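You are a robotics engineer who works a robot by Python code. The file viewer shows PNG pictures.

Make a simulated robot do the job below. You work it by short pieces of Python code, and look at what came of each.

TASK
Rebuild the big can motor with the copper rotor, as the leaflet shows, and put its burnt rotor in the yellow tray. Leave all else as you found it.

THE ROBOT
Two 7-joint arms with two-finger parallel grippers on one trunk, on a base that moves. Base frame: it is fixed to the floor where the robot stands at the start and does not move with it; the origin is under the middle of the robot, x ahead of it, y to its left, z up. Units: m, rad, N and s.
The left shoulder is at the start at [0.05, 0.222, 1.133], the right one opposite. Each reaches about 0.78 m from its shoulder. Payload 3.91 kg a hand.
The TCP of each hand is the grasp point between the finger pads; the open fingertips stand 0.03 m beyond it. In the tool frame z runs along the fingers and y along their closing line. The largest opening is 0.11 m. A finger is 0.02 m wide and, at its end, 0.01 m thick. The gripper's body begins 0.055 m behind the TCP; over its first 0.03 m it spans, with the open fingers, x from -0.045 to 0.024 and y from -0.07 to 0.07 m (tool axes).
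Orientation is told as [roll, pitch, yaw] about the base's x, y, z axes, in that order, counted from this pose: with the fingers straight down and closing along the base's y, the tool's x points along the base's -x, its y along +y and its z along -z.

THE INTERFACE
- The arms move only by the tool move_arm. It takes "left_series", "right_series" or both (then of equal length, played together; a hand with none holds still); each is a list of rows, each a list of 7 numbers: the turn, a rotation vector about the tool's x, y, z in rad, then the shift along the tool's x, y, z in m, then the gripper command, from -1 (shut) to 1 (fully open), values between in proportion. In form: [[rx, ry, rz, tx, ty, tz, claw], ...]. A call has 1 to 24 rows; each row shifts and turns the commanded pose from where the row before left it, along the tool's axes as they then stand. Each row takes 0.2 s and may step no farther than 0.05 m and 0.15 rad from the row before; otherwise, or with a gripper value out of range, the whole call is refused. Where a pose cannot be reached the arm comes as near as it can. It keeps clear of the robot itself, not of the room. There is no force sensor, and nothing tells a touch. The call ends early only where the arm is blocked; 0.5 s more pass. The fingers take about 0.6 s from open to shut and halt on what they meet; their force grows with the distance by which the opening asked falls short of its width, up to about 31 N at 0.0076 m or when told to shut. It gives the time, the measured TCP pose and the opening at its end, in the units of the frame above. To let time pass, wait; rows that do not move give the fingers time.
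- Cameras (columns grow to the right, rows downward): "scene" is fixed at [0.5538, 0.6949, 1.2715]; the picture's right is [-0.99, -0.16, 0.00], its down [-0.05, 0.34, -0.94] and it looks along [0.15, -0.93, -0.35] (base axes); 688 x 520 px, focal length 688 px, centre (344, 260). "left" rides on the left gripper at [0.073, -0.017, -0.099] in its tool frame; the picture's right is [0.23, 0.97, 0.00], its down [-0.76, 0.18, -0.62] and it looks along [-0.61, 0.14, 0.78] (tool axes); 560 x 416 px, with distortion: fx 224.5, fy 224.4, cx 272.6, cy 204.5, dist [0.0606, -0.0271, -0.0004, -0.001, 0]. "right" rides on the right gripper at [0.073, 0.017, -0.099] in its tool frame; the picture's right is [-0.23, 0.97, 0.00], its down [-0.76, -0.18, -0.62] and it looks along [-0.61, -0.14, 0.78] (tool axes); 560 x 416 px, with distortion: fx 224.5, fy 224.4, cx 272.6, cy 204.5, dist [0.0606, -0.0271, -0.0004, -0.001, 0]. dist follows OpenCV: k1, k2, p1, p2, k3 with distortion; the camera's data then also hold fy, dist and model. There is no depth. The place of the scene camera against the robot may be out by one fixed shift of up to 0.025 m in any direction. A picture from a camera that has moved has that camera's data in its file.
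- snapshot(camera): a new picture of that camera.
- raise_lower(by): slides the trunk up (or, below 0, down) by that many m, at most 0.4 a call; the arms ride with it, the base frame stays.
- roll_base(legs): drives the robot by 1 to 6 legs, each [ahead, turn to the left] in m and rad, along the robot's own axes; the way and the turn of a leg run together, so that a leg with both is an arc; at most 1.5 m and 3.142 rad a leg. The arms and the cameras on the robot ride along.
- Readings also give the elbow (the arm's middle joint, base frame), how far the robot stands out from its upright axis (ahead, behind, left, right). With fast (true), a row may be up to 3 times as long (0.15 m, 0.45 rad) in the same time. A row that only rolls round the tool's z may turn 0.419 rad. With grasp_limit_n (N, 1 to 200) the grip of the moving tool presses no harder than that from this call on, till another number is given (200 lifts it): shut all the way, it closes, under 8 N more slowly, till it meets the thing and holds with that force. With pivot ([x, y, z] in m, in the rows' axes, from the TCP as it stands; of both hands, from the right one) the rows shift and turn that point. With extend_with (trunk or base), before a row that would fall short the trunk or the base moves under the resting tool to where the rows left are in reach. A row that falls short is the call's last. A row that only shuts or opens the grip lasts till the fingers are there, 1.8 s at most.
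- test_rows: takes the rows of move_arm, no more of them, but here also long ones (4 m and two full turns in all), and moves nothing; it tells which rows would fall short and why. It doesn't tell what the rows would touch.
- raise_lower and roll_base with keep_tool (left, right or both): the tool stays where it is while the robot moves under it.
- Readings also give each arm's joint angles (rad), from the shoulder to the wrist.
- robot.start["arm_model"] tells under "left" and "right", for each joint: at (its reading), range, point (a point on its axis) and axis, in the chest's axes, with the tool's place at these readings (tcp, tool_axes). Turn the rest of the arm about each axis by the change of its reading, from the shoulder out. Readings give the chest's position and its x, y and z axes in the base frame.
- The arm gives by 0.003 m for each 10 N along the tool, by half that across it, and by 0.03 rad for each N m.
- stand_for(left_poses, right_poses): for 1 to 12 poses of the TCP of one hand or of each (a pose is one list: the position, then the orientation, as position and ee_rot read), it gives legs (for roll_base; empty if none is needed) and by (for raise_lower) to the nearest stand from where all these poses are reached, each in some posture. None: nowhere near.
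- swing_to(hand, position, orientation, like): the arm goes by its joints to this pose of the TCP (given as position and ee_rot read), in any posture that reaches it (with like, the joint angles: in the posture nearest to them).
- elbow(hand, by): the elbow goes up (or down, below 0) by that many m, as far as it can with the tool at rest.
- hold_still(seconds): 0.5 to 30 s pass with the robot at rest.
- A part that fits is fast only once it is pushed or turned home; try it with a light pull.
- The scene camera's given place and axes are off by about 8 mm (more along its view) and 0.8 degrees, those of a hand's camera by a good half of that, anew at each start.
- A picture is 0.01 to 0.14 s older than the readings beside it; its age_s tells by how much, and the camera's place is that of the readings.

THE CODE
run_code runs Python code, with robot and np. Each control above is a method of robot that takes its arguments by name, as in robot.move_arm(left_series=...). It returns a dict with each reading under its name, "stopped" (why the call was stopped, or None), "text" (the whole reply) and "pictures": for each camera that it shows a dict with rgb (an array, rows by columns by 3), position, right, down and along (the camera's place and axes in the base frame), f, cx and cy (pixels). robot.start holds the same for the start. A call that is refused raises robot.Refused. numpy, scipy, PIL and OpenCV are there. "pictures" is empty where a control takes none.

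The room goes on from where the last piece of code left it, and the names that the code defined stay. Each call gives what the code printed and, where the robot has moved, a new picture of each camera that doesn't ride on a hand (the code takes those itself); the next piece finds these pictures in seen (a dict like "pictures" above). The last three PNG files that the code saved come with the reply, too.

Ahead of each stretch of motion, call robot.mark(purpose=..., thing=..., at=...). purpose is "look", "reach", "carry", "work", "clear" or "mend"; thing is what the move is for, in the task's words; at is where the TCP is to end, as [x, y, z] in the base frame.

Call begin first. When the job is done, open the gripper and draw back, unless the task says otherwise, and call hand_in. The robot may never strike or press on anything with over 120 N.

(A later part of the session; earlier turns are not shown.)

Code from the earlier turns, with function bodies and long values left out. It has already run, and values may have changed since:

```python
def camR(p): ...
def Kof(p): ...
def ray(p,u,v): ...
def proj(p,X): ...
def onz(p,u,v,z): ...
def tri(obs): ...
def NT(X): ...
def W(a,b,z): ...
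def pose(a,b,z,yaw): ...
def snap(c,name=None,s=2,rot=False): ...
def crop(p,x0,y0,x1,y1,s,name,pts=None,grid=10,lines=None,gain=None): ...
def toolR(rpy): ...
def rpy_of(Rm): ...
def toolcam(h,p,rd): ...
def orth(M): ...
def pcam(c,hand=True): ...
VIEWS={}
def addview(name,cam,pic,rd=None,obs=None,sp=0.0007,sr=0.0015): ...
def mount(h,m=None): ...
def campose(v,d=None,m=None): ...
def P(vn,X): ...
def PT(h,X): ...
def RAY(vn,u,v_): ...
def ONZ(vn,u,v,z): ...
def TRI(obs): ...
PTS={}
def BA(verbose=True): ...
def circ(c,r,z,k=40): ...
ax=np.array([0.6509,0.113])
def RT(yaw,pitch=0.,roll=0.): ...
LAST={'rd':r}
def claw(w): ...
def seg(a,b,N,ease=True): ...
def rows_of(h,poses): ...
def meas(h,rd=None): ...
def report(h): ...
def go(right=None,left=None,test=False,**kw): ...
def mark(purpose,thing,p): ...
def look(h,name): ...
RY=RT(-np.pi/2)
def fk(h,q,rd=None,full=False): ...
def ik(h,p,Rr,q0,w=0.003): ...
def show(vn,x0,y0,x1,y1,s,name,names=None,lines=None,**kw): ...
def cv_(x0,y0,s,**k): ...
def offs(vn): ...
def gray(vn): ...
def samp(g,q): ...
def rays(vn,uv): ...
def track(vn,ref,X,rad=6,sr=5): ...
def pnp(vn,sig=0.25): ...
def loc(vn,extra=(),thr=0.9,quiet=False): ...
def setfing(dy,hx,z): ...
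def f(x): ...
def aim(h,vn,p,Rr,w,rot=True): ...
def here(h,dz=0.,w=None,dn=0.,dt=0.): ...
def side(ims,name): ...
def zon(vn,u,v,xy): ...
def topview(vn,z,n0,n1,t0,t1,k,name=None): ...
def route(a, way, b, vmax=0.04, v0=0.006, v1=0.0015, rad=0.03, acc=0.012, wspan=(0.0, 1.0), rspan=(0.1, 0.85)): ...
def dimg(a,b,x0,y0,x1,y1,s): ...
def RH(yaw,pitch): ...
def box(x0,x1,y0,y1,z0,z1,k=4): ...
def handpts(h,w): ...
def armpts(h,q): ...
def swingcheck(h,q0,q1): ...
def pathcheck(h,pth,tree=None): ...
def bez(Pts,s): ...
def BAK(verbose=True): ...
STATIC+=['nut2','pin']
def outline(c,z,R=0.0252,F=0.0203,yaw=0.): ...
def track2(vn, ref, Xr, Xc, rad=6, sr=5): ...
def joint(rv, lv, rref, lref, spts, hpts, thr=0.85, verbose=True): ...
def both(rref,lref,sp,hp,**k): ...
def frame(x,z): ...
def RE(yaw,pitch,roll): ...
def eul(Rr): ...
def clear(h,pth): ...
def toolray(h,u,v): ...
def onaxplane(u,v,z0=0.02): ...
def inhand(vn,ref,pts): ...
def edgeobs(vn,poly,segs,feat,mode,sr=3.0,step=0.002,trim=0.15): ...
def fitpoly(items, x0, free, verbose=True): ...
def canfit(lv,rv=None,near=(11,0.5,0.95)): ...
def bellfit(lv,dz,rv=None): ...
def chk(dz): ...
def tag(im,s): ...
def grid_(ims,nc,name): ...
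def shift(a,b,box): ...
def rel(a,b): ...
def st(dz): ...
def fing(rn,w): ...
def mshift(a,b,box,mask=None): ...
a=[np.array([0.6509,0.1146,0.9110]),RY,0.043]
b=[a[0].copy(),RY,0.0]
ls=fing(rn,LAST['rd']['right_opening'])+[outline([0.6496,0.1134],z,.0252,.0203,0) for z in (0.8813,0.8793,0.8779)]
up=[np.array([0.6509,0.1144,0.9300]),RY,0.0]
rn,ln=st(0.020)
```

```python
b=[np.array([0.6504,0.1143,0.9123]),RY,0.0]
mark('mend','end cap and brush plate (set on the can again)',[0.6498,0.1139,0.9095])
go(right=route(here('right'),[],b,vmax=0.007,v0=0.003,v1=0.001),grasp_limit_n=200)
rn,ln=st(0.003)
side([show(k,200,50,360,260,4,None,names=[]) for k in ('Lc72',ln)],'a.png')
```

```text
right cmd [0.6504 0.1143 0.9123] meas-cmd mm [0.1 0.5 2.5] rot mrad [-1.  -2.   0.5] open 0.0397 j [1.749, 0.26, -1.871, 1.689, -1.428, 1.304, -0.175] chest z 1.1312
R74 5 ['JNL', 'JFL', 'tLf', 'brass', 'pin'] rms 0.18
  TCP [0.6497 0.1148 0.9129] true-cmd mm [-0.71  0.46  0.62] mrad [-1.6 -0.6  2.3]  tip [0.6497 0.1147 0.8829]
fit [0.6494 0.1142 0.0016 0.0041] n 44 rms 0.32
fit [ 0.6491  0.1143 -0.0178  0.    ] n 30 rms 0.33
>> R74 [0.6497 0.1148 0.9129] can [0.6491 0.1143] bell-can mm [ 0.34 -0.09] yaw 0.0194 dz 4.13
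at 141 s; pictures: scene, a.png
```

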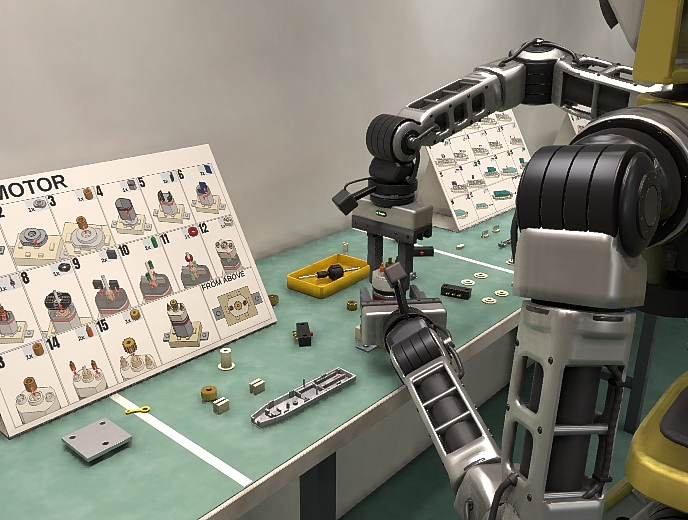

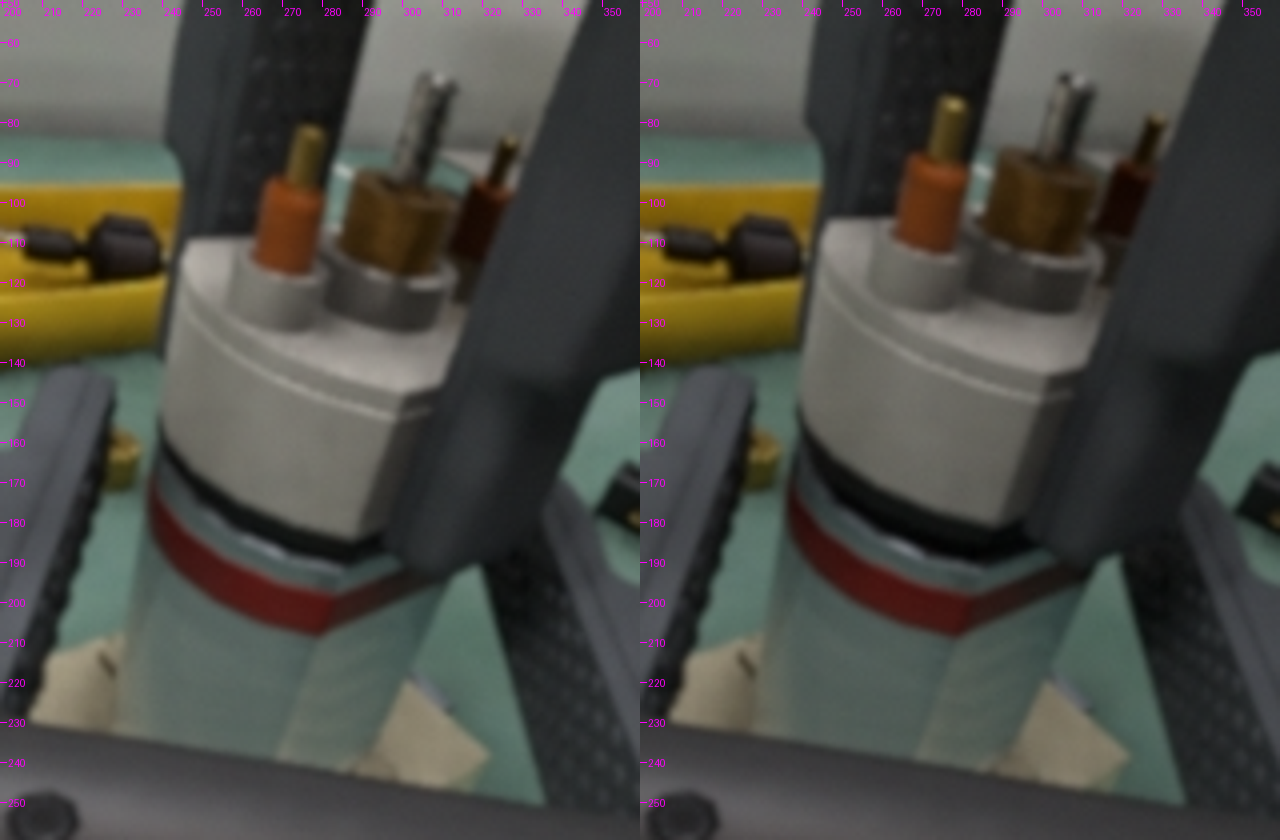

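```python
a=[np.array([0.6505,0.1135,0.9138]),RY,0.0];b=[np.array([0.6505,0.1136,0.9116]),RY,0.0]
go(right=seg(here('right'),a,1)+[a]+seg(a,b,2))
rn,ln=st(0.002)
side([show(k,200,50,360,260,4,None,names=[]) for k in ('Lc74',ln)],'a.png')
```

```text
right cmd [0.6505 0.1136 0.9116] meas-cmd mm [-1.1 -1.   1.1] rot mrad [-1.  -0.   0.5] open 0.0397 j [1.749, 0.264, -1.871, 1.693, -1.428, 1.304, -0.176] chest z 1.1312
R75 5 ['JNL', 'JFL', 'tLf', 'brass', 'pin'] rms 0.11
  TCP [0.6494 0.1135 0.9128] true-cmd mm [-1.11 -0.14  1.15] mrad [-2.2 -0.4  2.7]  tip [0.6494 0.1134 0.8828]
fit [ 0.6491  0.113  -0.002   0.004 ] n 43 rms 0.38
fit [ 0.6489  0.1143 -0.0304  0.    ] n 30 rms 0.33
>> R75 [0.6494 0.1135 0.9128] can [0.6489 0.1143] bell-can mm [ 0.21 -1.28] yaw 0.0284 dz 4.05
at 142 s; pictures: scene, a.png
```

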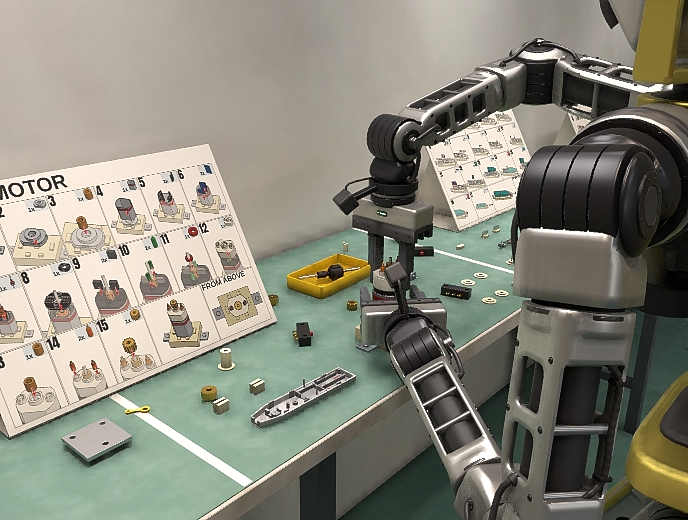

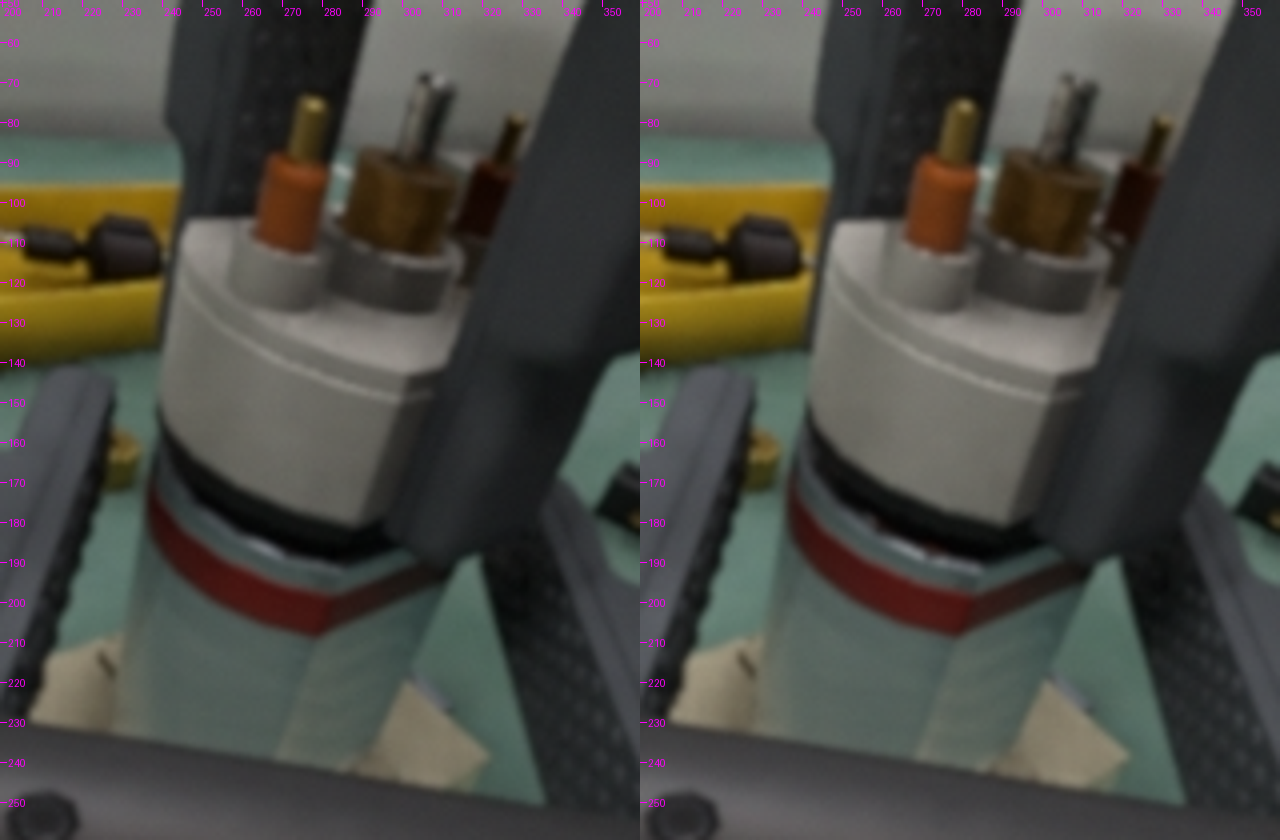

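```python
a=[np.array([0.6508,0.1141,0.9132]),RY,0.0];b=[np.array([0.6508,0.1141,0.9116]),RY,0.0]
go(right=[a,a]+seg(a,b,1))
rn,ln=st(0.002)
side([show(k,200,50,360,260,4,None,names=[]) for k in ('Lc75',ln)],'a.png')
```

```text
right cmd [0.6508 0.1141 0.9116] meas-cmd mm [-1.4 -1.3  1.1] rot mrad [-3.  -0.   0.5] open 0.0397 j [1.747, 0.262, -1.871, 1.689, -1.426, 1.306, -0.178] chest z 1.1312
R76 5 ['JNL', 'JFL', 'tLf', 'brass', 'pin'] rms 0.12
  TCP [0.6495 0.1136 0.9127] true-cmd mm [-1.33 -0.53  1.06] mrad [-3.5  0.3  2.6]  tip [0.6495 0.1135 0.8827]
fit [ 0.6493  0.1131 -0.0013  0.0042] n 43 rms 0.42
fit [ 0.6492  0.1143 -0.0223  0.    ] n 30 rms 0.32
>> R76 [0.6495 0.1136 0.9127] can [0.6492 0.1143] bell-can mm [ 0.03 -1.21] yaw 0.021 dz 4.16
at 142 s; pictures: scene, a.png
```

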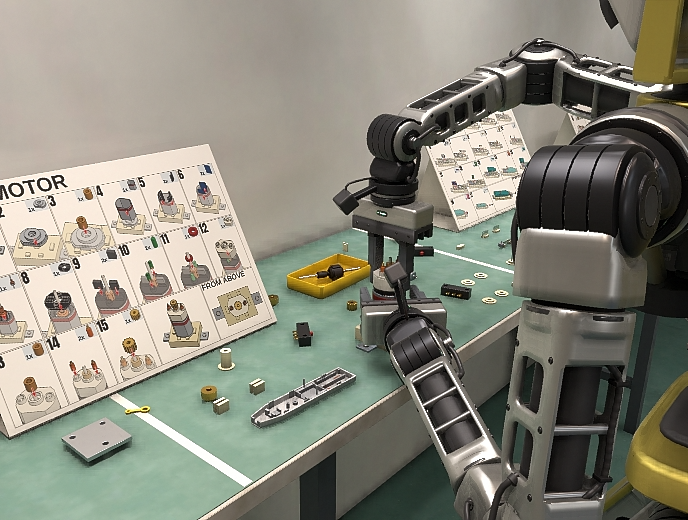

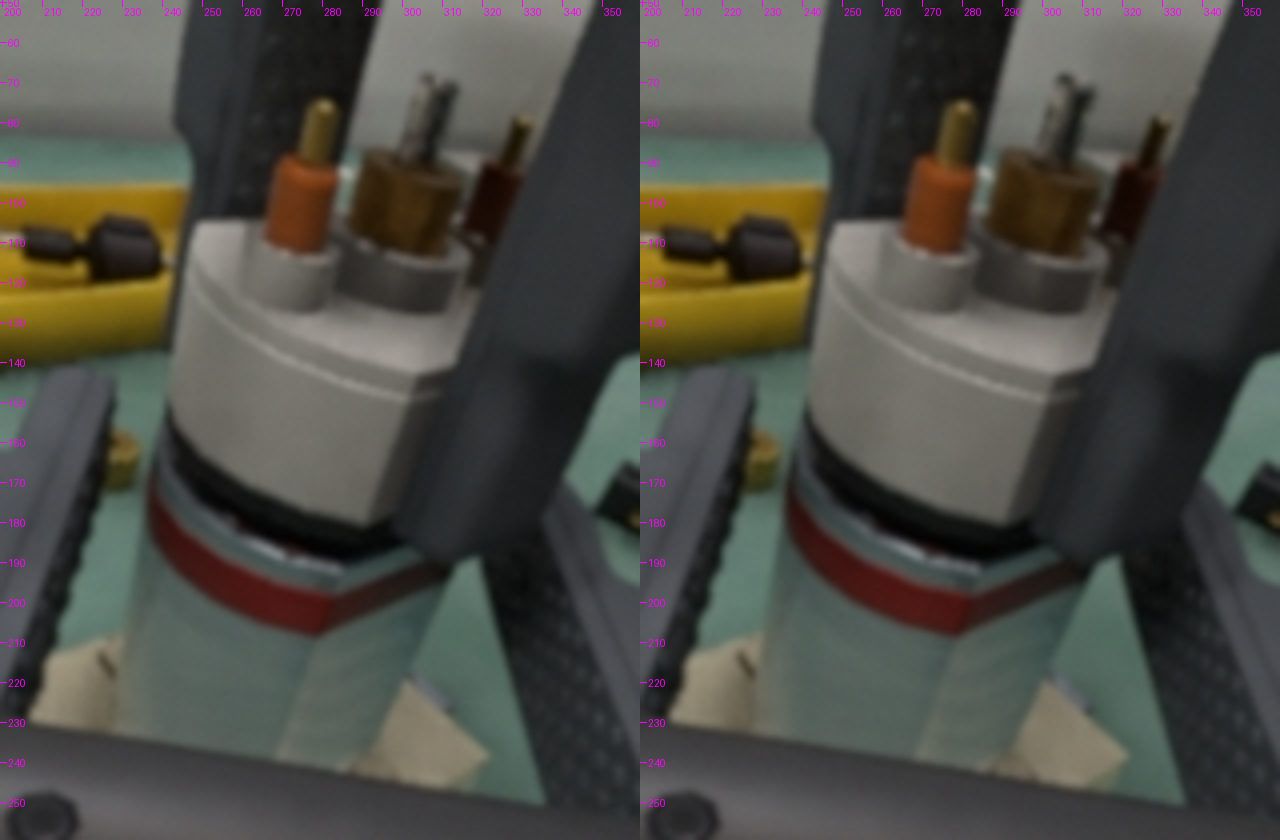

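```python
a=[np.array([0.6509,0.1143,0.9143]),RY,0.0];b=[np.array([0.6508,0.1142,0.9116]),RY,0.0]
go(right=[a,a]+seg(a,b,2))
rn,ln=st(0.002)
side([show(k,200,50,360,260,4,None,names=[]) for k in ('Lc76',ln)],'a.png')
```

```text
right cmd [0.6508 0.1142 0.9116] meas-cmd mm [-1.3 -1.5  1. ] rot mrad [-3.  -2.   0.5] open 0.0397 j [1.747, 0.264, -1.871, 1.691, -1.428, 1.304, -0.176] chest z 1.1312
R77 5 ['JNL', 'JFL', 'tLf', 'brass', 'pin'] rms 0.1
  TCP [0.6494 0.1135 0.9126] true-cmd mm [-1.42 -0.71  0.99] mrad [-3.  -1.4  2.7]  tip [0.6494 0.1134 0.8826]
fit [ 0.6492  0.1134 -0.0027  0.0042] n 46 rms 0.44
fit [ 0.6492  0.1143 -0.0245  0.    ] n 30 rms 0.28
>> R77 [0.6494 0.1135 0.9126] can [0.6492 0.1143] bell-can mm [-0.01 -0.95] yaw 0.0218 dz 4.2
at 143 s; pictures: scene, a.png
```

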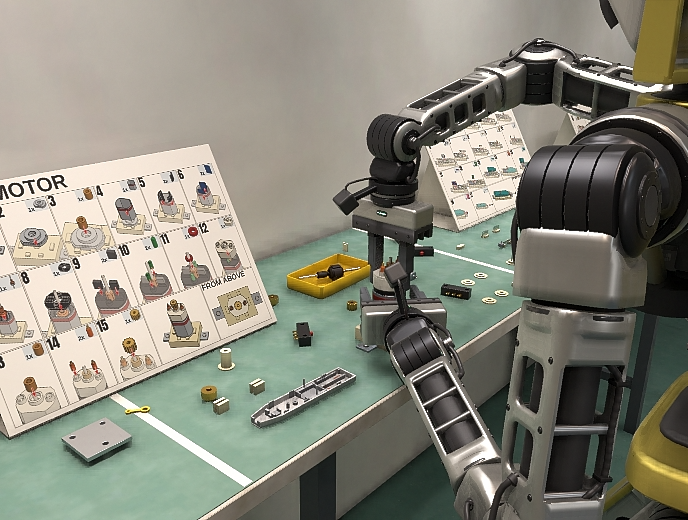

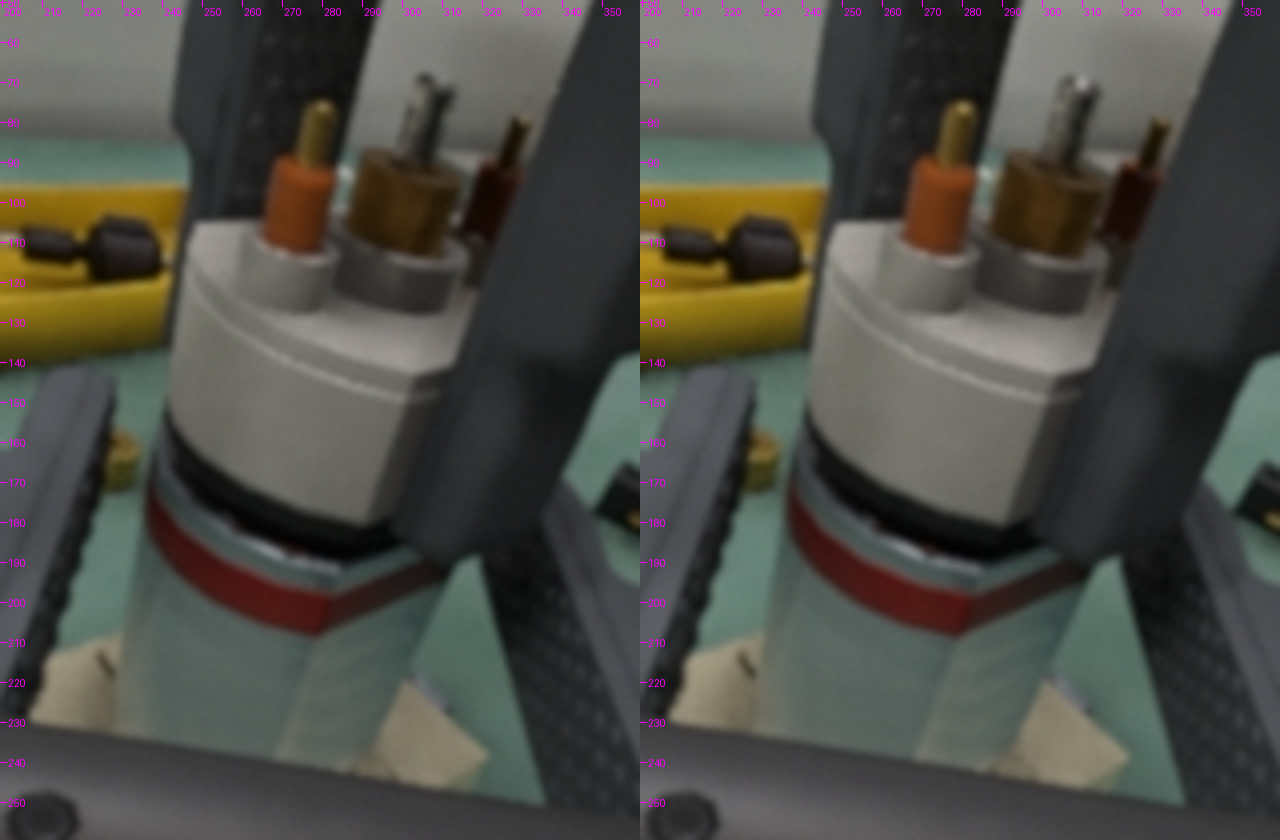

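```python
a=[np.array([0.6515,0.1147,0.9139]),RY,0.0];b=[np.array([0.6512,0.1145,0.9116]),RY,0.0]
go(right=[a,a]+seg(a,b,2))
rn,ln=st(0.002)
side([show(k,200,50,360,260,4,None,names=[]) for k in ('Lc77',ln)],'a.png')
```

```text
right cmd [0.6512 0.1145 0.9116] meas-cmd mm [-1.2 -0.2 -0.7] rot mrad [-3.  -2.   0.5] open 0.0397 j [1.744, 0.258, -1.873, 1.688, -1.431, 1.302, -0.175] chest z 1.1311
R78 5 ['JNL', 'JFL', 'tLf', 'brass', 'pin'] rms 0.08
  TCP [0.6498 0.1144 0.9101] true-cmd mm [-1.36 -0.11 -1.48] mrad [-4.2 -1.3  3. ]  tip [0.6499 0.1143 0.8801]
fit [ 0.6496  0.1138 -0.0012  0.0015] n 46 rms 0.45
fit [ 0.6489  0.1144 -0.0416  0.    ] n 30 rms 0.3
>> R78 [0.6498 0.1144 0.9101] can [0.6489 0.1144] bell-can mm [ 0.73 -0.6 ] yaw 0.0404 dz 1.52
at 145 s; pictures: scene, a.png
```

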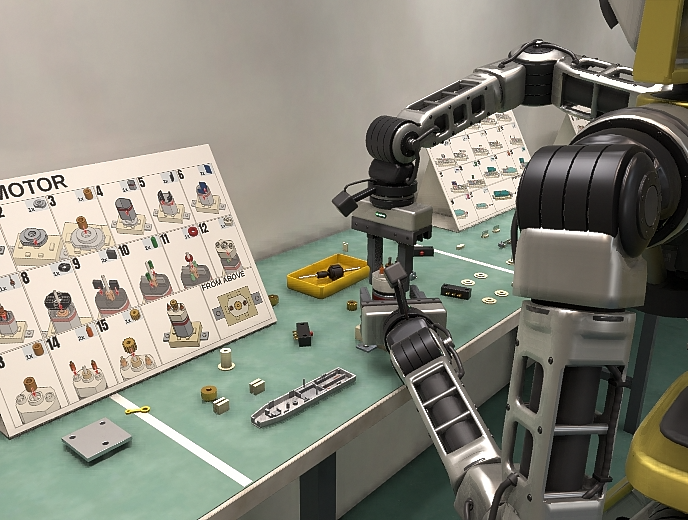

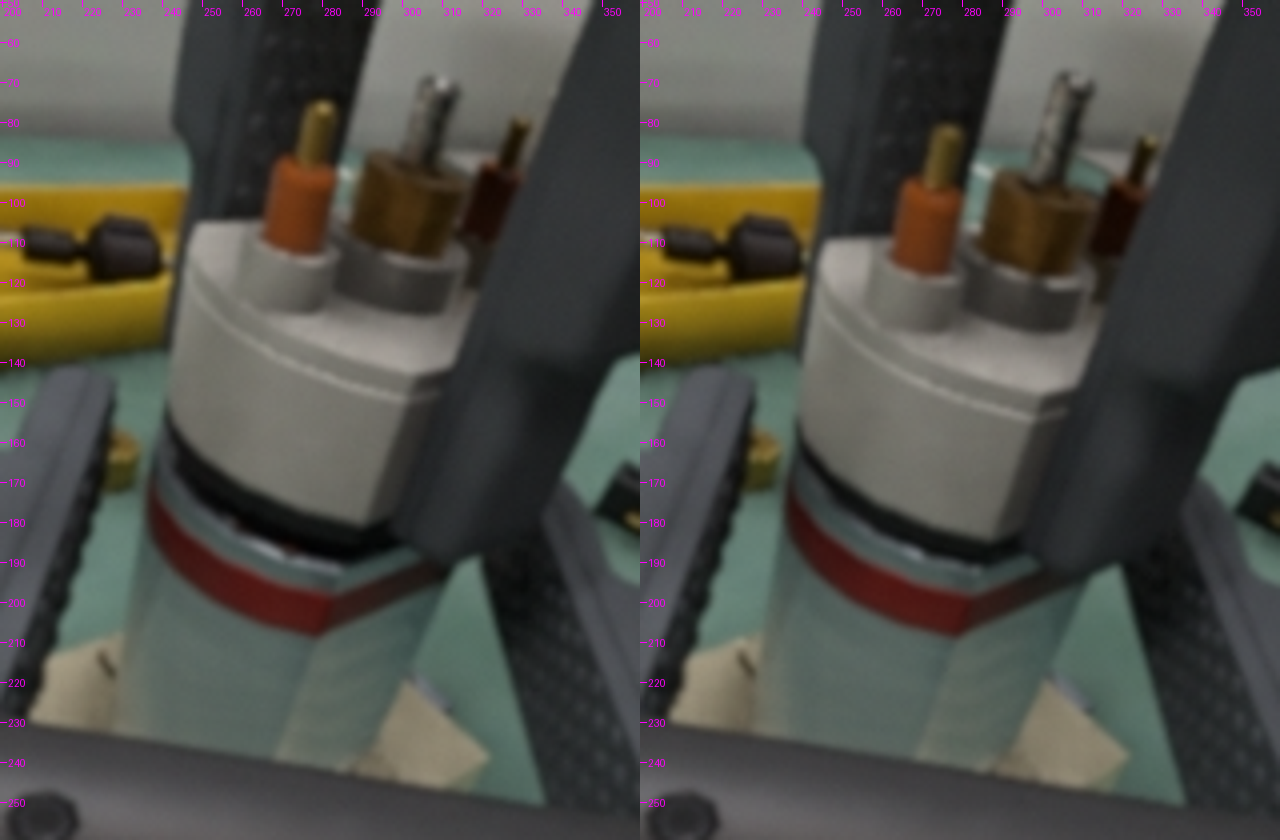

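```python
mark('work','end cap and brush plate (press home)',[0.6499,0.1141,0.9079])
b=[np.array([0.6510,0.1144,0.9088]),RY,0.0]
go(right=seg(here('right'),b,2))
rn,ln=st(0.0005)
b=[np.array([0.6509,0.1144,0.9012]),RY,0.0]
go(right=seg(here('right'),b,3))
rn2,ln2=st(-0.0005)
rel('Lc78',ln);rel(ln,ln2);rel('Lc68',ln2)
side([show(k,200,50,360,260,4,None,names=[]) for k in (ln,ln2)],'a.png')
```

```text
right cmd [0.651  0.1144 0.9088] meas-cmd mm [-0.3  0.3  1.5] rot mrad [-4.  -0.   2.5] open 0.0397 j [1.74, 0.255, -1.874, 1.682, -1.433, 1.302, -0.176] chest z 1.1312
R79 5 ['JNL', 'JFL', 'tLf', 'brass', 'pin'] rms 0.1
  TCP [0.6502 0.1149 0.9093] true-cmd mm [-0.84  0.54  0.51] mrad [-4.8 -0.7  2.6]  tip [0.6502 0.1148 0.8793]
fit [ 0.65    0.1142 -0.0002  0.0006] n 44 rms 0.37
fit [ 0.6495  0.1149 -0.019   0.    ] n 30 rms 0.33
>> R79 [0.6502 0.1149 0.9093] can [0.6495 0.1149] bell-can mm [ 0.47 -0.73] yaw 0.0188 dz 0.64
right cmd [0.6509 0.1144 0.9012] meas-cmd mm [ 0.  -1.2  7.2] rot mrad [-5.  -3.   2.5] open 0.0397 j [1.737, 0.257, -1.876, 1.684, -1.438, 1.299, -0.176] chest z 1.1317
R80 5 ['JNL', 'JFL', 'tLf', 'brass', 'pin'] rms 0.1
  TCP [0.65   0.1142 0.9081] true-cmd mm [-0.94 -0.2   6.93] mrad [-4.2 -2.8  3.7]  tip [0.65   0.1141 0.8781]
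fit [ 0.6498  0.1135  0.0011 -0.0006] n 44 rms 0.35
fit [ 0.649   0.1143 -0.0467  0.    ] n 30 rms 0.4
>> R80 [0.65   0.1142 0.9081] can [0.649  0.1143] bell-can mm [ 0.8  -0.82] yaw 0.0478 dz -0.55
Lc78 -> Lc79 cap (array([-1.97,  1.47], dtype=float32), 0.991) band (array([-1.34,  0.02], dtype=float32), 0.998) jig (array([-0.33,  0.04], dtype=float32), 0.995) shaft (array([-2.09, -0.99], dtype=float32), 0.964)
Lc79 -> Lc80 cap (array([0.04, 2.08], dtype=float32), 0.989) band (array([-0.09, -0.38], dtype=float32), 0.998) jig (array([-0.45, -0.19], dtype=float32), 0.994) shaft (array([0.37, 0.57], dtype=float32), 0.982)
Lc68 -> Lc80 cap (array([-2.02, -0.19], dtype=float32), 0.988) band (array([-1.95, -0.39], dtype=float32), 0.996) jig (array([-1.3 , -0.51], dtype=float32), 0.964) shaft (array([-2.28, -0.38], dtype=float32), 0.974)
at 146 s; pictures: scene, a.png
```

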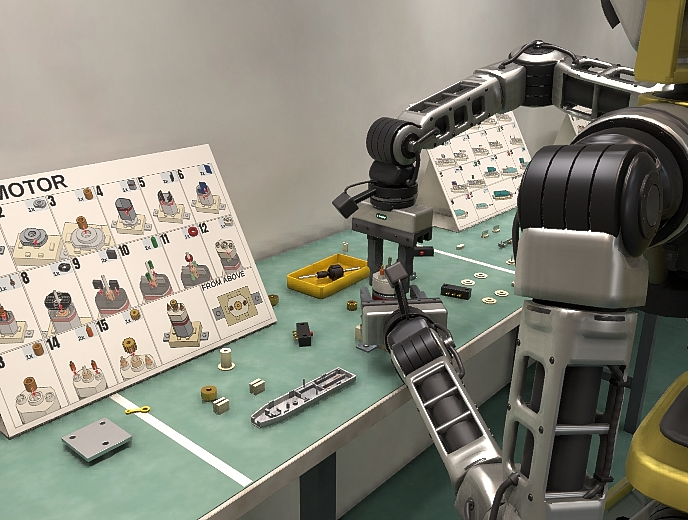

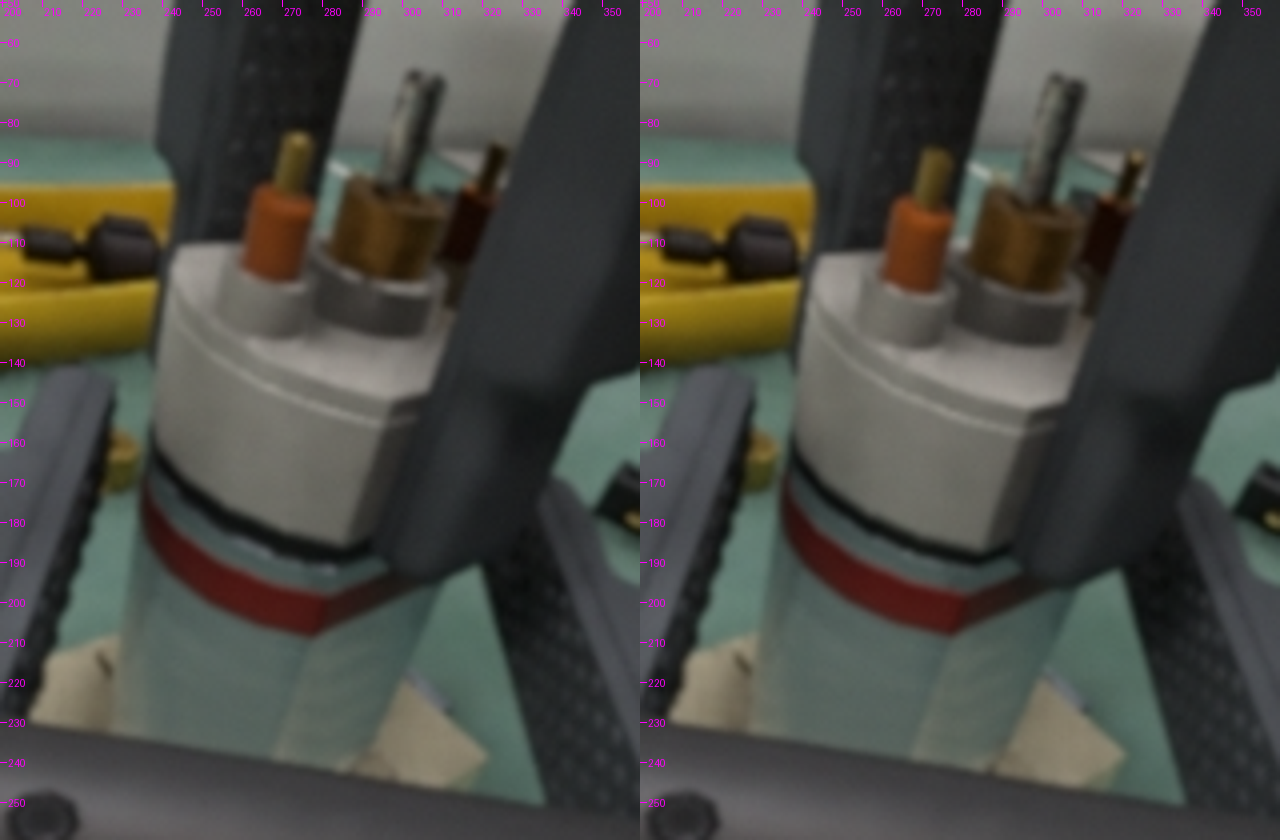

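```python
b=[np.array([0.6509,0.1144,0.9080]),RY,0.0]
go(right=seg(here('right'),b,3))
rn,ln=st(-0.0005)
rel('Lc80',ln)
mark('work','end cap and brush plate (light pull to check the fit)',[0.6499,0.1141,0.9115])
c=[np.array([0.6509,0.1144,0.9125]),RY,0.0]
go(right=[b,b]+seg(b,c,3,ease=False),grasp_limit_n=1)
rn2,ln2=st(0.0)
rel(ln,ln2)
side([show(k,200,50,360,260,4,None,names=[]) for k in (ln,ln2)],'a.png')
```

```text
right cmd [0.6509 0.1144 0.908 ] meas-cmd mm [ 0.2 -1.1  0.4] rot mrad [-5.  -1.   2.5] open 0.0397 j [1.738, 0.26, -1.874, 1.688, -1.436, 1.3, -0.176] chest z 1.13
R81 5 ['JNL', 'JFL', 'tLf', 'brass', 'pin'] rms 0.1
  TCP [0.6501 0.1143 0.9082] true-cmd mm [-0.77 -0.14  0.18] mrad [-4.3 -0.6  4. ]  tip [0.6502 0.1141 0.8782]
fit [ 0.6499  0.1135  0.002  -0.0006] n 45 rms 0.31
fit [ 0.6493  0.1145 -0.0157  0.    ] n 30 rms 0.32
>> R81 [0.6501 0.1143 0.9082] can [0.6493 0.1145] bell-can mm [ 0.56 -1.  ] yaw 0.0177 dz -0.57
Lc80 -> Lc81 cap (array([ 1.68, -0.29], dtype=float32), 0.994) band (array([ 1.5 , -0.02], dtype=float32), 0.999) jig (array([1.07, 0.04], dtype=float32), 0.991) shaft (array([ 1.82, -0.03], dtype=float32), 0.978)
right cmd [0.6509 0.1144 0.9125] meas-cmd mm [-0.9 -0.9 -3.4] rot mrad [-4.  -0.   4.5] open 0.0402 j [1.74, 0.262, -1.873, 1.688, -1.435, 1.3, -0.178] chest z 1.1301
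R82 5 ['JNL', 'JFL', 'tLf', 'brass', 'pin'] rms 0.18
  TCP [0.6505 0.1136 0.9088] true-cmd mm [-0.42 -0.77 -3.66] mrad [-2.9 -0.   4.2]  tip [0.6505 0.1135 0.8788]
fit [0.6503 0.1131 0.0069 0.0003] n 43 rms 0.38
fit [ 0.6501  0.1132 -0.0281  0.    ] n 30 rms 0.3
>> R82 [0.6505 0.1136 0.9088] can [0.65   0.1132] bell-can mm [ 0.27 -0.15] yaw 0.035 dz 0.26
Lc81 -> Lc82 cap (array([ 0.83, -1.34], dtype=float32), 0.986) band (array([ 0.66, -1.2 ], dtype=float32), 0.999) jig (array([0.02, 0.15], dtype=float32), 0.993) shaft (array([ 0.39, -1.38], dtype=float32), 0.975)
at 148 s; pictures: scene, a.png
```

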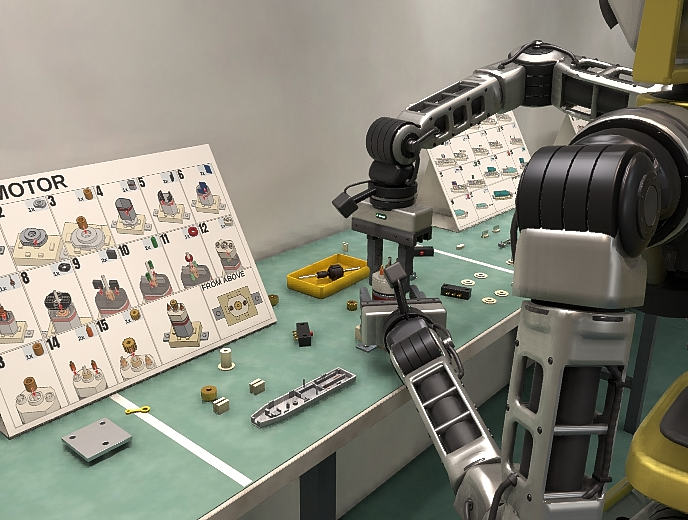

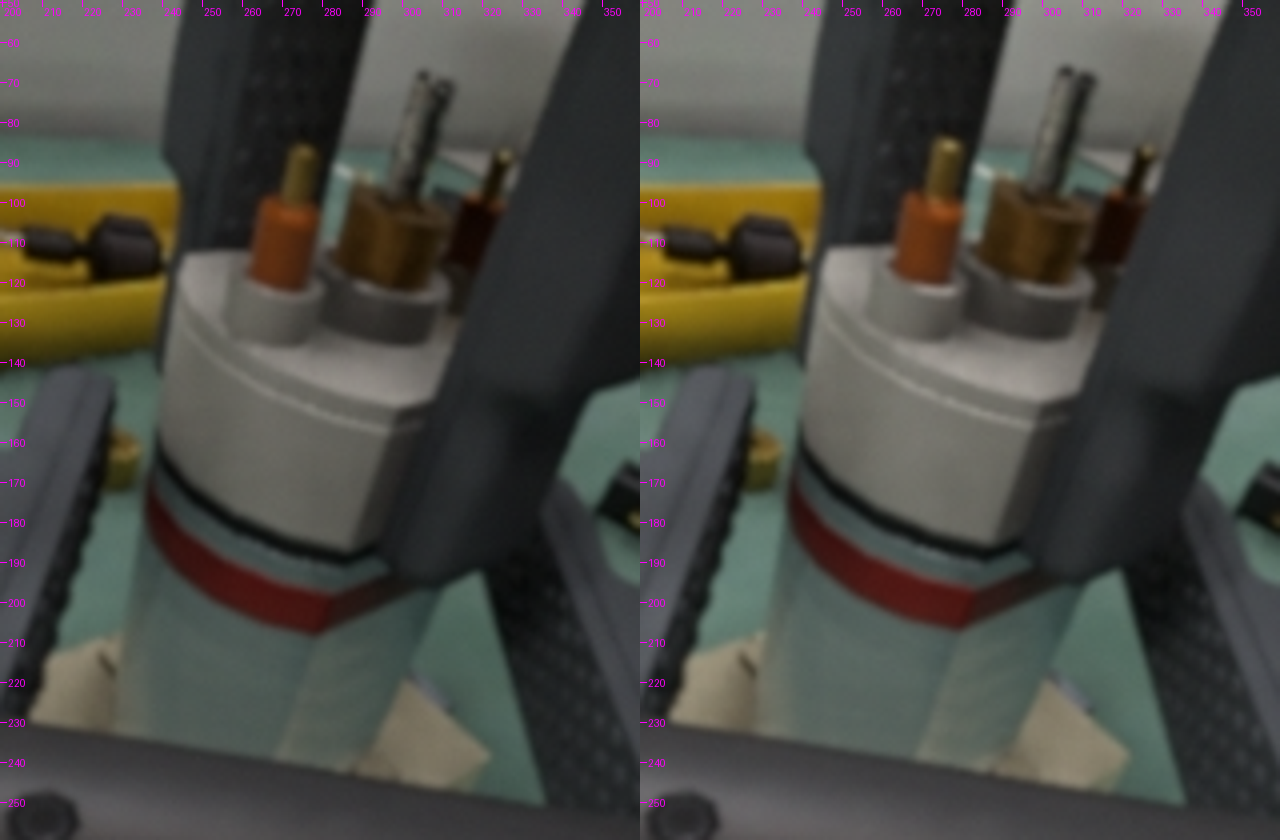

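```python
b=[np.array([0.6509,0.1144,0.9045]),RY,0.0]
c=[np.array([0.6509,0.1144,0.9078]),RY,0.0]
mark('work','end cap and brush plate (press home)',[0.6500,0.1141,0.9080])
go(right=seg(here('right'),b,3)+seg(b,c,2),grasp_limit_n=200)
rn,ln=st(-0.0005)
rel('Lc81',ln)
side([show(k,200,50,360,260,4,None,names=[]) for k in ('Lc81',ln)],'a.png')
print(PTS['pin'],STATIC)
```

```text
right cmd [0.6509 0.1144 0.9078] meas-cmd mm [-1.  -0.9  0.8] rot mrad [-4.  -0.   4.5] open 0.0396 j [1.737, 0.262, -1.873, 1.686, -1.436, 1.302, -0.178] chest z 1.1301
R83 5 ['JNL', 'JFL', 'tLf', 'brass', 'pin'] rms 0.16
  TCP [0.6505 0.1136 0.9083] true-cmd mm [-0.44 -0.78  0.55] mrad [-3.2 -0.1  4.4]  tip [0.6505 0.1135 0.8784]
fit [ 0.6502  0.113   0.0019 -0.0004] n 43 rms 0.29
fit [ 0.6496  0.1139 -0.0351  0.    ] n 30 rms 0.39
>> R83 [0.6505 0.1136 0.9083] can [0.6496 0.1139] bell-can mm [ 0.61 -0.84] yaw 0.0371 dz -0.43
Lc81 -> Lc83 cap (array([ 0.41, -0.92], dtype=float32), 0.991) band (array([ 0.22, -1.02], dtype=float32), 0.999) jig (array([ 0.04, -0.08], dtype=float32), 0.994) shaft (array([ 0.08, -0.29], dtype=float32), 0.987)
[0.7543 0.075  0.8119] ['JNR', 'JNL', 'JFL', 'JFR', 'scL', 'scR', 'tLn', 'tLf', 'tRn', 'tRf', 'd1', 'd2', 'd3', 'd4', 'swA', 'swB', 'swC', 'swD', 'cube', 'nut', 'brass', 'nut2', 'pin']
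at 149 s; pictures: scene, a.png
```

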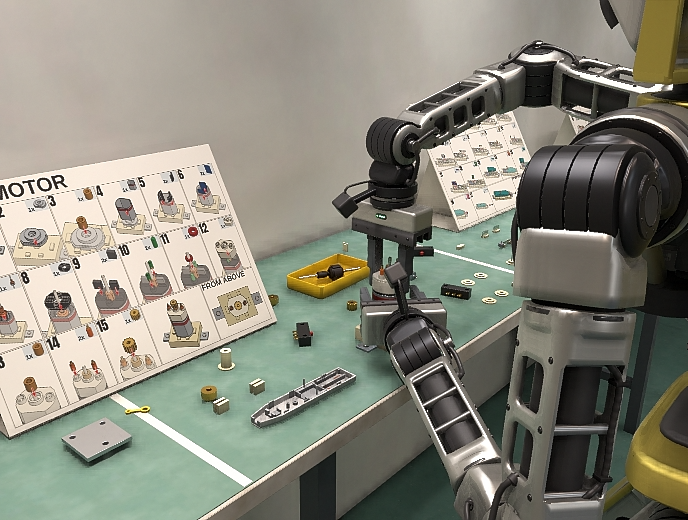

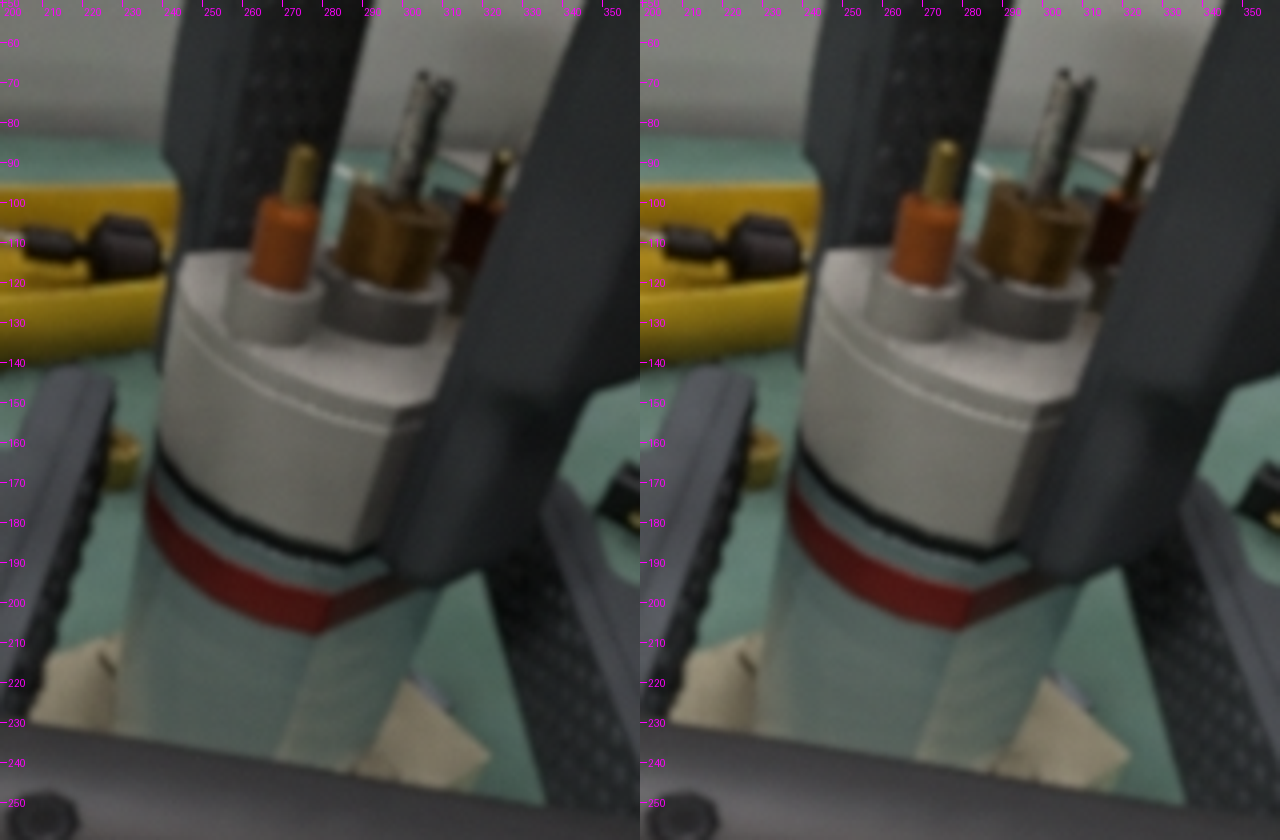

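```python
for k in ['L15','L16','L17','L35','L36','L37','R37','R38','R47']:
    print(k,VIEWS[k]['p'].round(4))
def zl(c,zs,r): return [circ(c,r,z) for z in zs]
ims=[]
for k in ['L15','L16','L36','L37']:
    u=P(k,np.array([[0.650,0.1138,0.905]]))[0]
    x0,y0=int(u[0])-25,int(u[1])-65
    ims.append(tag(show(k,x0,y0,x0+55,y0+130,6.5,None,names=[],gain=0.7),k))
side(ims,'a.png')
```

```text
L15 [0.6343 0.1273 0.8723]
L16 [0.6342 0.1273 0.8724]
L17 [0.6342 0.1272 0.8724]
L35 [0.6353 0.1257 0.8695]
L36 [0.6353 0.1257 0.8694]
L37 [0.6354 0.1257 0.8693]
R37 [0.6497 0.1134 0.937 ]
R38 [0.6492 0.1128 0.9233]
R47 [0.6504 0.1123 0.9216]
at 149 s; pictures: a.png
```

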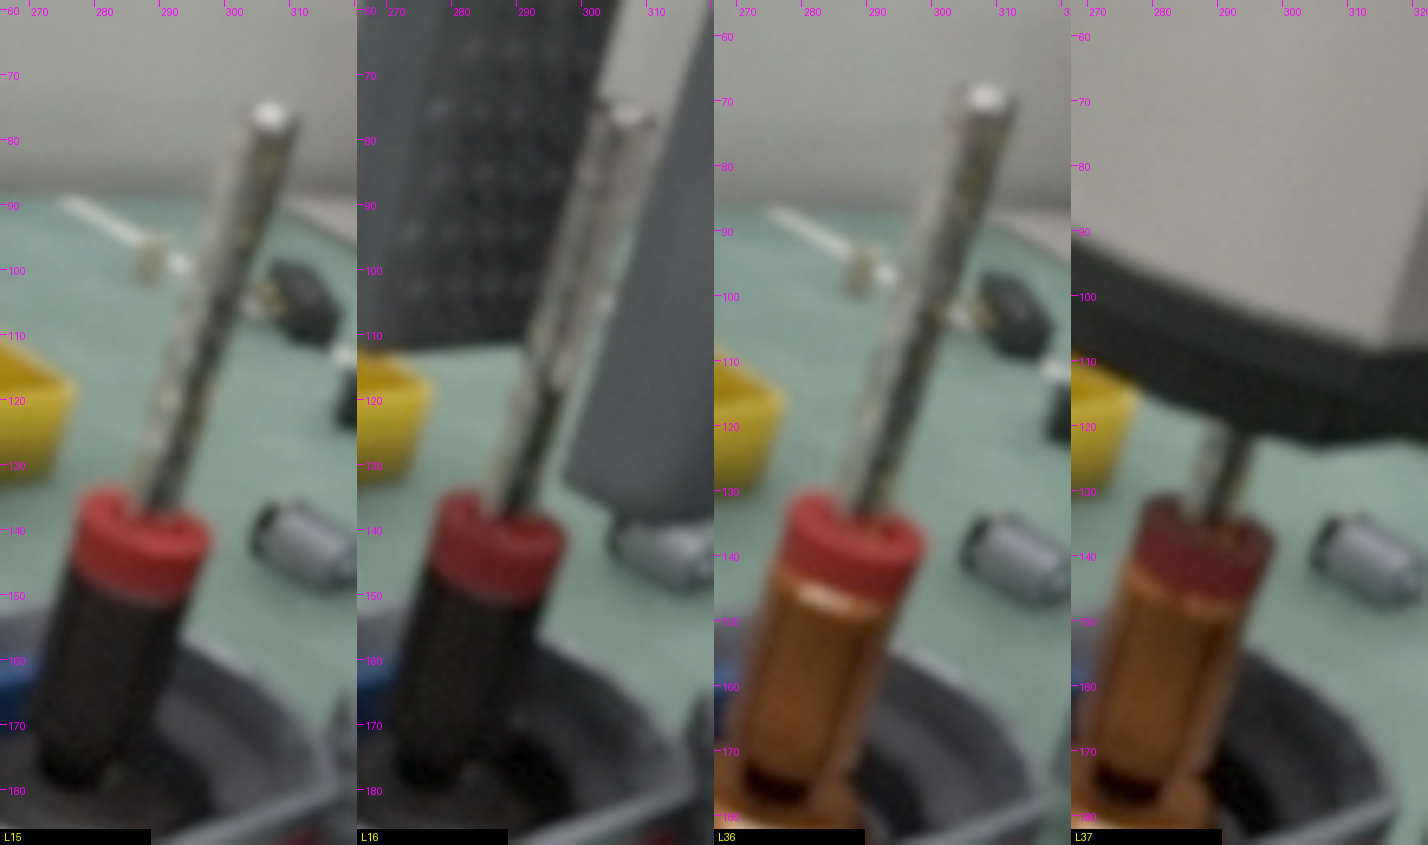

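```python
from scipy.ndimage import map_coordinates
def prof(vn,c,r,z0,z1,angs):
    v=VIEWS[vn];cam=campose(v)[0];a0=np.arctan2(cam[1]-c[1],cam[0]-c[0]);zs=np.arange(z0,z1,0.00005);out=[]
    im=v['pic']['rgb'].astype(float)
    for a in angs:
        X=np.c_[np.full(len(zs),c[0]+r*np.cos(a0+a)),np.full(len(zs),c[1]+r*np.sin(a0+a)),zs];u=P(vn,X)
        out.append(np.stack([map_coordinates(im[:,:,k],[u[:,1],u[:,0]],order=3) for k in range(3)],1))
    return zs,np.mean(out,0)
import matplotlib
matplotlib.use('Agg')
import matplotlib.pyplot as plt
fig,ax=plt.subplots(2,1,figsize=(12,9))
for k,c in [('L15',(0.6497,0.1135)),('L36',(0.6499,0.1137))]:
    zs,pr=prof(k,c,0.006,0.886,0.902,[-.3,0,.3])
    ax[0].plot(zs,pr[:,0],label=k+' R');ax[0].plot(zs,pr[:,1],'--',label=k+' G')
    zs,pr=prof(k,c,0.0,0.922,0.934,[0])
    ax[1].plot(zs,pr.mean(1),label=k)
for a in ax: a.legend();a.grid()
fig.savefig('a.png')
```

```text
Traceback (most recent call last):
  File "code125", line 9, in <module>
    import matplotlib
ModuleNotFoundError: No module named 'matplotlib'
at 149 s; pictures: none, as the robot has not moved
```

```python
A={}
for k,c in [('L15',(0.6497,0.1135)),('L36',(0.6499,0.1137))]:
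    zs,pr=prof(k,c,0.006,0.888,0.900,[-.3,0,.3]);A[k]=pr
for i in range(0,len(zs),8): print(round(zs[i],4),A['L15'][i].round(),A['L36'][i].round())
for k,c in [('L15',(0.6497,0.1135)),('L36',(0.6499,0.1137))]:
    zs,pr=prof(k,c,0.0,0.924,0.932,[0]);print(k,'shaft highlight z',round(zs[pr.mean(1).argmax()],4))
```

```text
0.888 [13. 11. 11.] [54. 25.  7.]
0.8884 [13. 12. 11.] [54. 25.  7.]
0.8888 [13. 12. 11.] [53. 25.  7.]
0.8892 [14. 12. 11.] [53. 24.  7.]
0.8896 [15. 13. 11.] [53. 24.  7.]
0.89 [14. 12. 11.] [54. 24.  6.]
0.8904 [14. 12. 11.] [55. 24.  5.]
0.8908 [15. 12. 12.] [60. 27.  6.]
0.8912 [16. 13. 12.] [73. 37. 13.]
0.8916 [19. 13. 12.] [95. 56. 30.]
0.892 [25. 16. 14.] [120.  77.  50.]
0.8924 [35. 20. 19.] [135.  88.  61.]
0.8928 [49. 24. 23.] [133.  83.  57.]
0.8932 [60. 25. 24.] [116.  62.  41.]
0.8936 [68. 23. 22.] [96. 38. 23.]
0.894 [72. 20. 19.] [84. 23. 13.]
0.8944 [76. 18. 16.] [81. 17. 11.]
0.8948 [78. 17. 14.] [82. 16. 12.]
0.8952 [79. 16. 14.] [84. 17. 14.]
0.8956 [80. 15. 13.] [86. 16. 14.]
0.896 [84. 15. 13.] [90. 16. 14.]
0.8964 [90. 16. 14.] [99. 20. 18.]
0.8968 [102.  21.  19.] [112.  27.  24.]
0.8972 [118.  30.  27.] [123.  33.  29.]
0.8976 [131.  36.  33.] [129.  38.  32.]
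0.898 [135.  38.  34.] [125.  39.  31.]
0.8984 [131.  36.  32.] [116.  37.  28.]
0.8988 [122.  32.  28.] [106.  35.  26.]
0.8992 [111.  31.  27.] [96. 33. 25.]
0.8996 [103.  34.  29.] [88. 35. 28.]
0.9 [95. 39. 34.] [83. 41. 34.]
L15 shaft highlight z 0.9284
L36 shaft highlight z 0.9283
at 149 s; pictures: none, as the robot has not moved
```

```python
a=here('right')
o=[a[0].copy(),RY,0.050]
mark('clear','end cap',[0.6509,0.1144,0.97])
b=[np.array([0.7553,0.0745,0.8342]),RY,0.028]
rows=[o,o]+route(o,[[0.6509,0.1144,0.987],[0.7553,0.0745,0.975]],b,vmax=0.04,v0=0.008,v1=0.002,rad=[0.03,0.06],wspan=(0.3,0.7))
for r in rows: print(r[0].round(4),round(r[2],3))
go(right=rows,test=True)
```

```text
[0.6509 0.1144 0.9078] 0.05
[0.6509 0.1144 0.9078] 0.05
[0.6509 0.1144 0.9149] 0.05
[0.6509 0.1144 0.9327] 0.05
[0.6511 0.1143 0.9612] 0.05
[0.6719 0.1064 0.984 ] 0.05
[0.7049 0.0937 0.9807] 0.044
[0.7356 0.082  0.9682] 0.037
[0.7527 0.0755 0.9385] 0.031
[0.7553 0.0745 0.9031] 0.028
[0.7553 0.0745 0.8675] 0.028
[0.7553 0.0745 0.8485] 0.028
[0.7553 0.0745 0.8399] 0.028
[0.7553 0.0745 0.836 ] 0.028
[0.7553 0.0745 0.8342] 0.028
every row is in reach
at 149 s; pictures: scene
```

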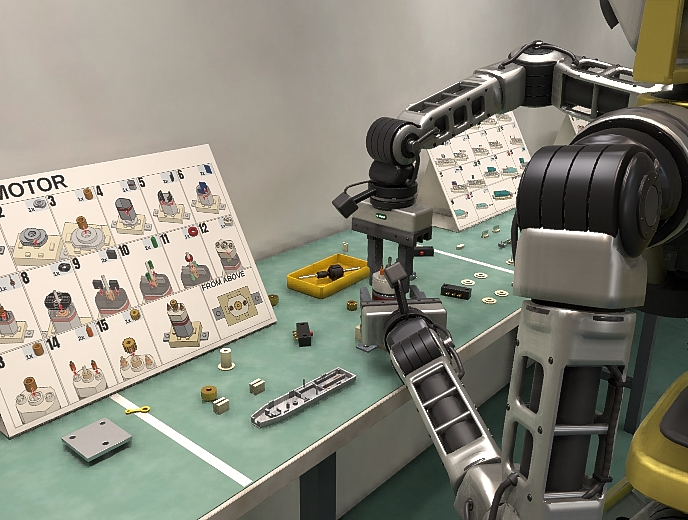

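```python
mark('clear','end cap',a[0])
go(right=[o])
mark('reach','brass pinion',b[0])
go(right=rows[2:])
look('right','R84');VIEWS['R84']['ref']=False;loc('R84')
look('left','Lc84');VIEWS['Lc84']['ref']=False;loc('Lc84',quiet=True)
bf=bellfit('Lc84',-0.0005);cf=canfit('Lc84');rel('Lc83','Lc84')
side([show(k,220,120,330,230,6,None,names=['pin']) for k in ('R9','R84')],'a.png')
side([show(k,200,50,360,260,4,None,names=[]) for k in ('Lc83','Lc84')],'b.png')
```

```text
right cmd [0.6509 0.1144 0.9078] meas-cmd mm [-0.4  0.1 -0.6] rot mrad [-4.  -2.   4.5] open 0.0496 j [1.735, 0.262, -1.874, 1.688, -1.44, 1.299, -0.178] chest z 1.1302
right cmd [0.7553 0.0745 0.8342] meas-cmd mm [-1.6 -1.5 -1.1] rot mrad [ 0.   5.  -0.5] open 0.0277 j [1.552, 0.215, -1.936, 1.204, -1.449, 1.222, -0.585] chest z 1.1335
R84 3 ['JFL', 'JFR', 'pin'] rms 0.34
  TCP [0.7534 0.0726 0.8335] true-cmd mm [-1.89 -1.93 -0.73] mrad [ 1.   2.9 -0.7]  tip [0.7533 0.0726 0.8035]
fit [ 0.6495  0.1135 -0.0069  0.0004] n 15 rms 0.22
fit [ 0.6498  0.1137 -0.0143  0.    ] n 30 rms 0.36
Lc83 -> Lc84 cap (array([-0.19, -0.08], dtype=float32), 0.884) band (array([0.08, 0.49], dtype=float32), 0.996) jig (array([0.05, 0.47], dtype=float32), 0.895) shaft (array([0.26, 3.24], dtype=float32), 0.368)
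at 153 s; pictures: scene, a.png, b.png
```

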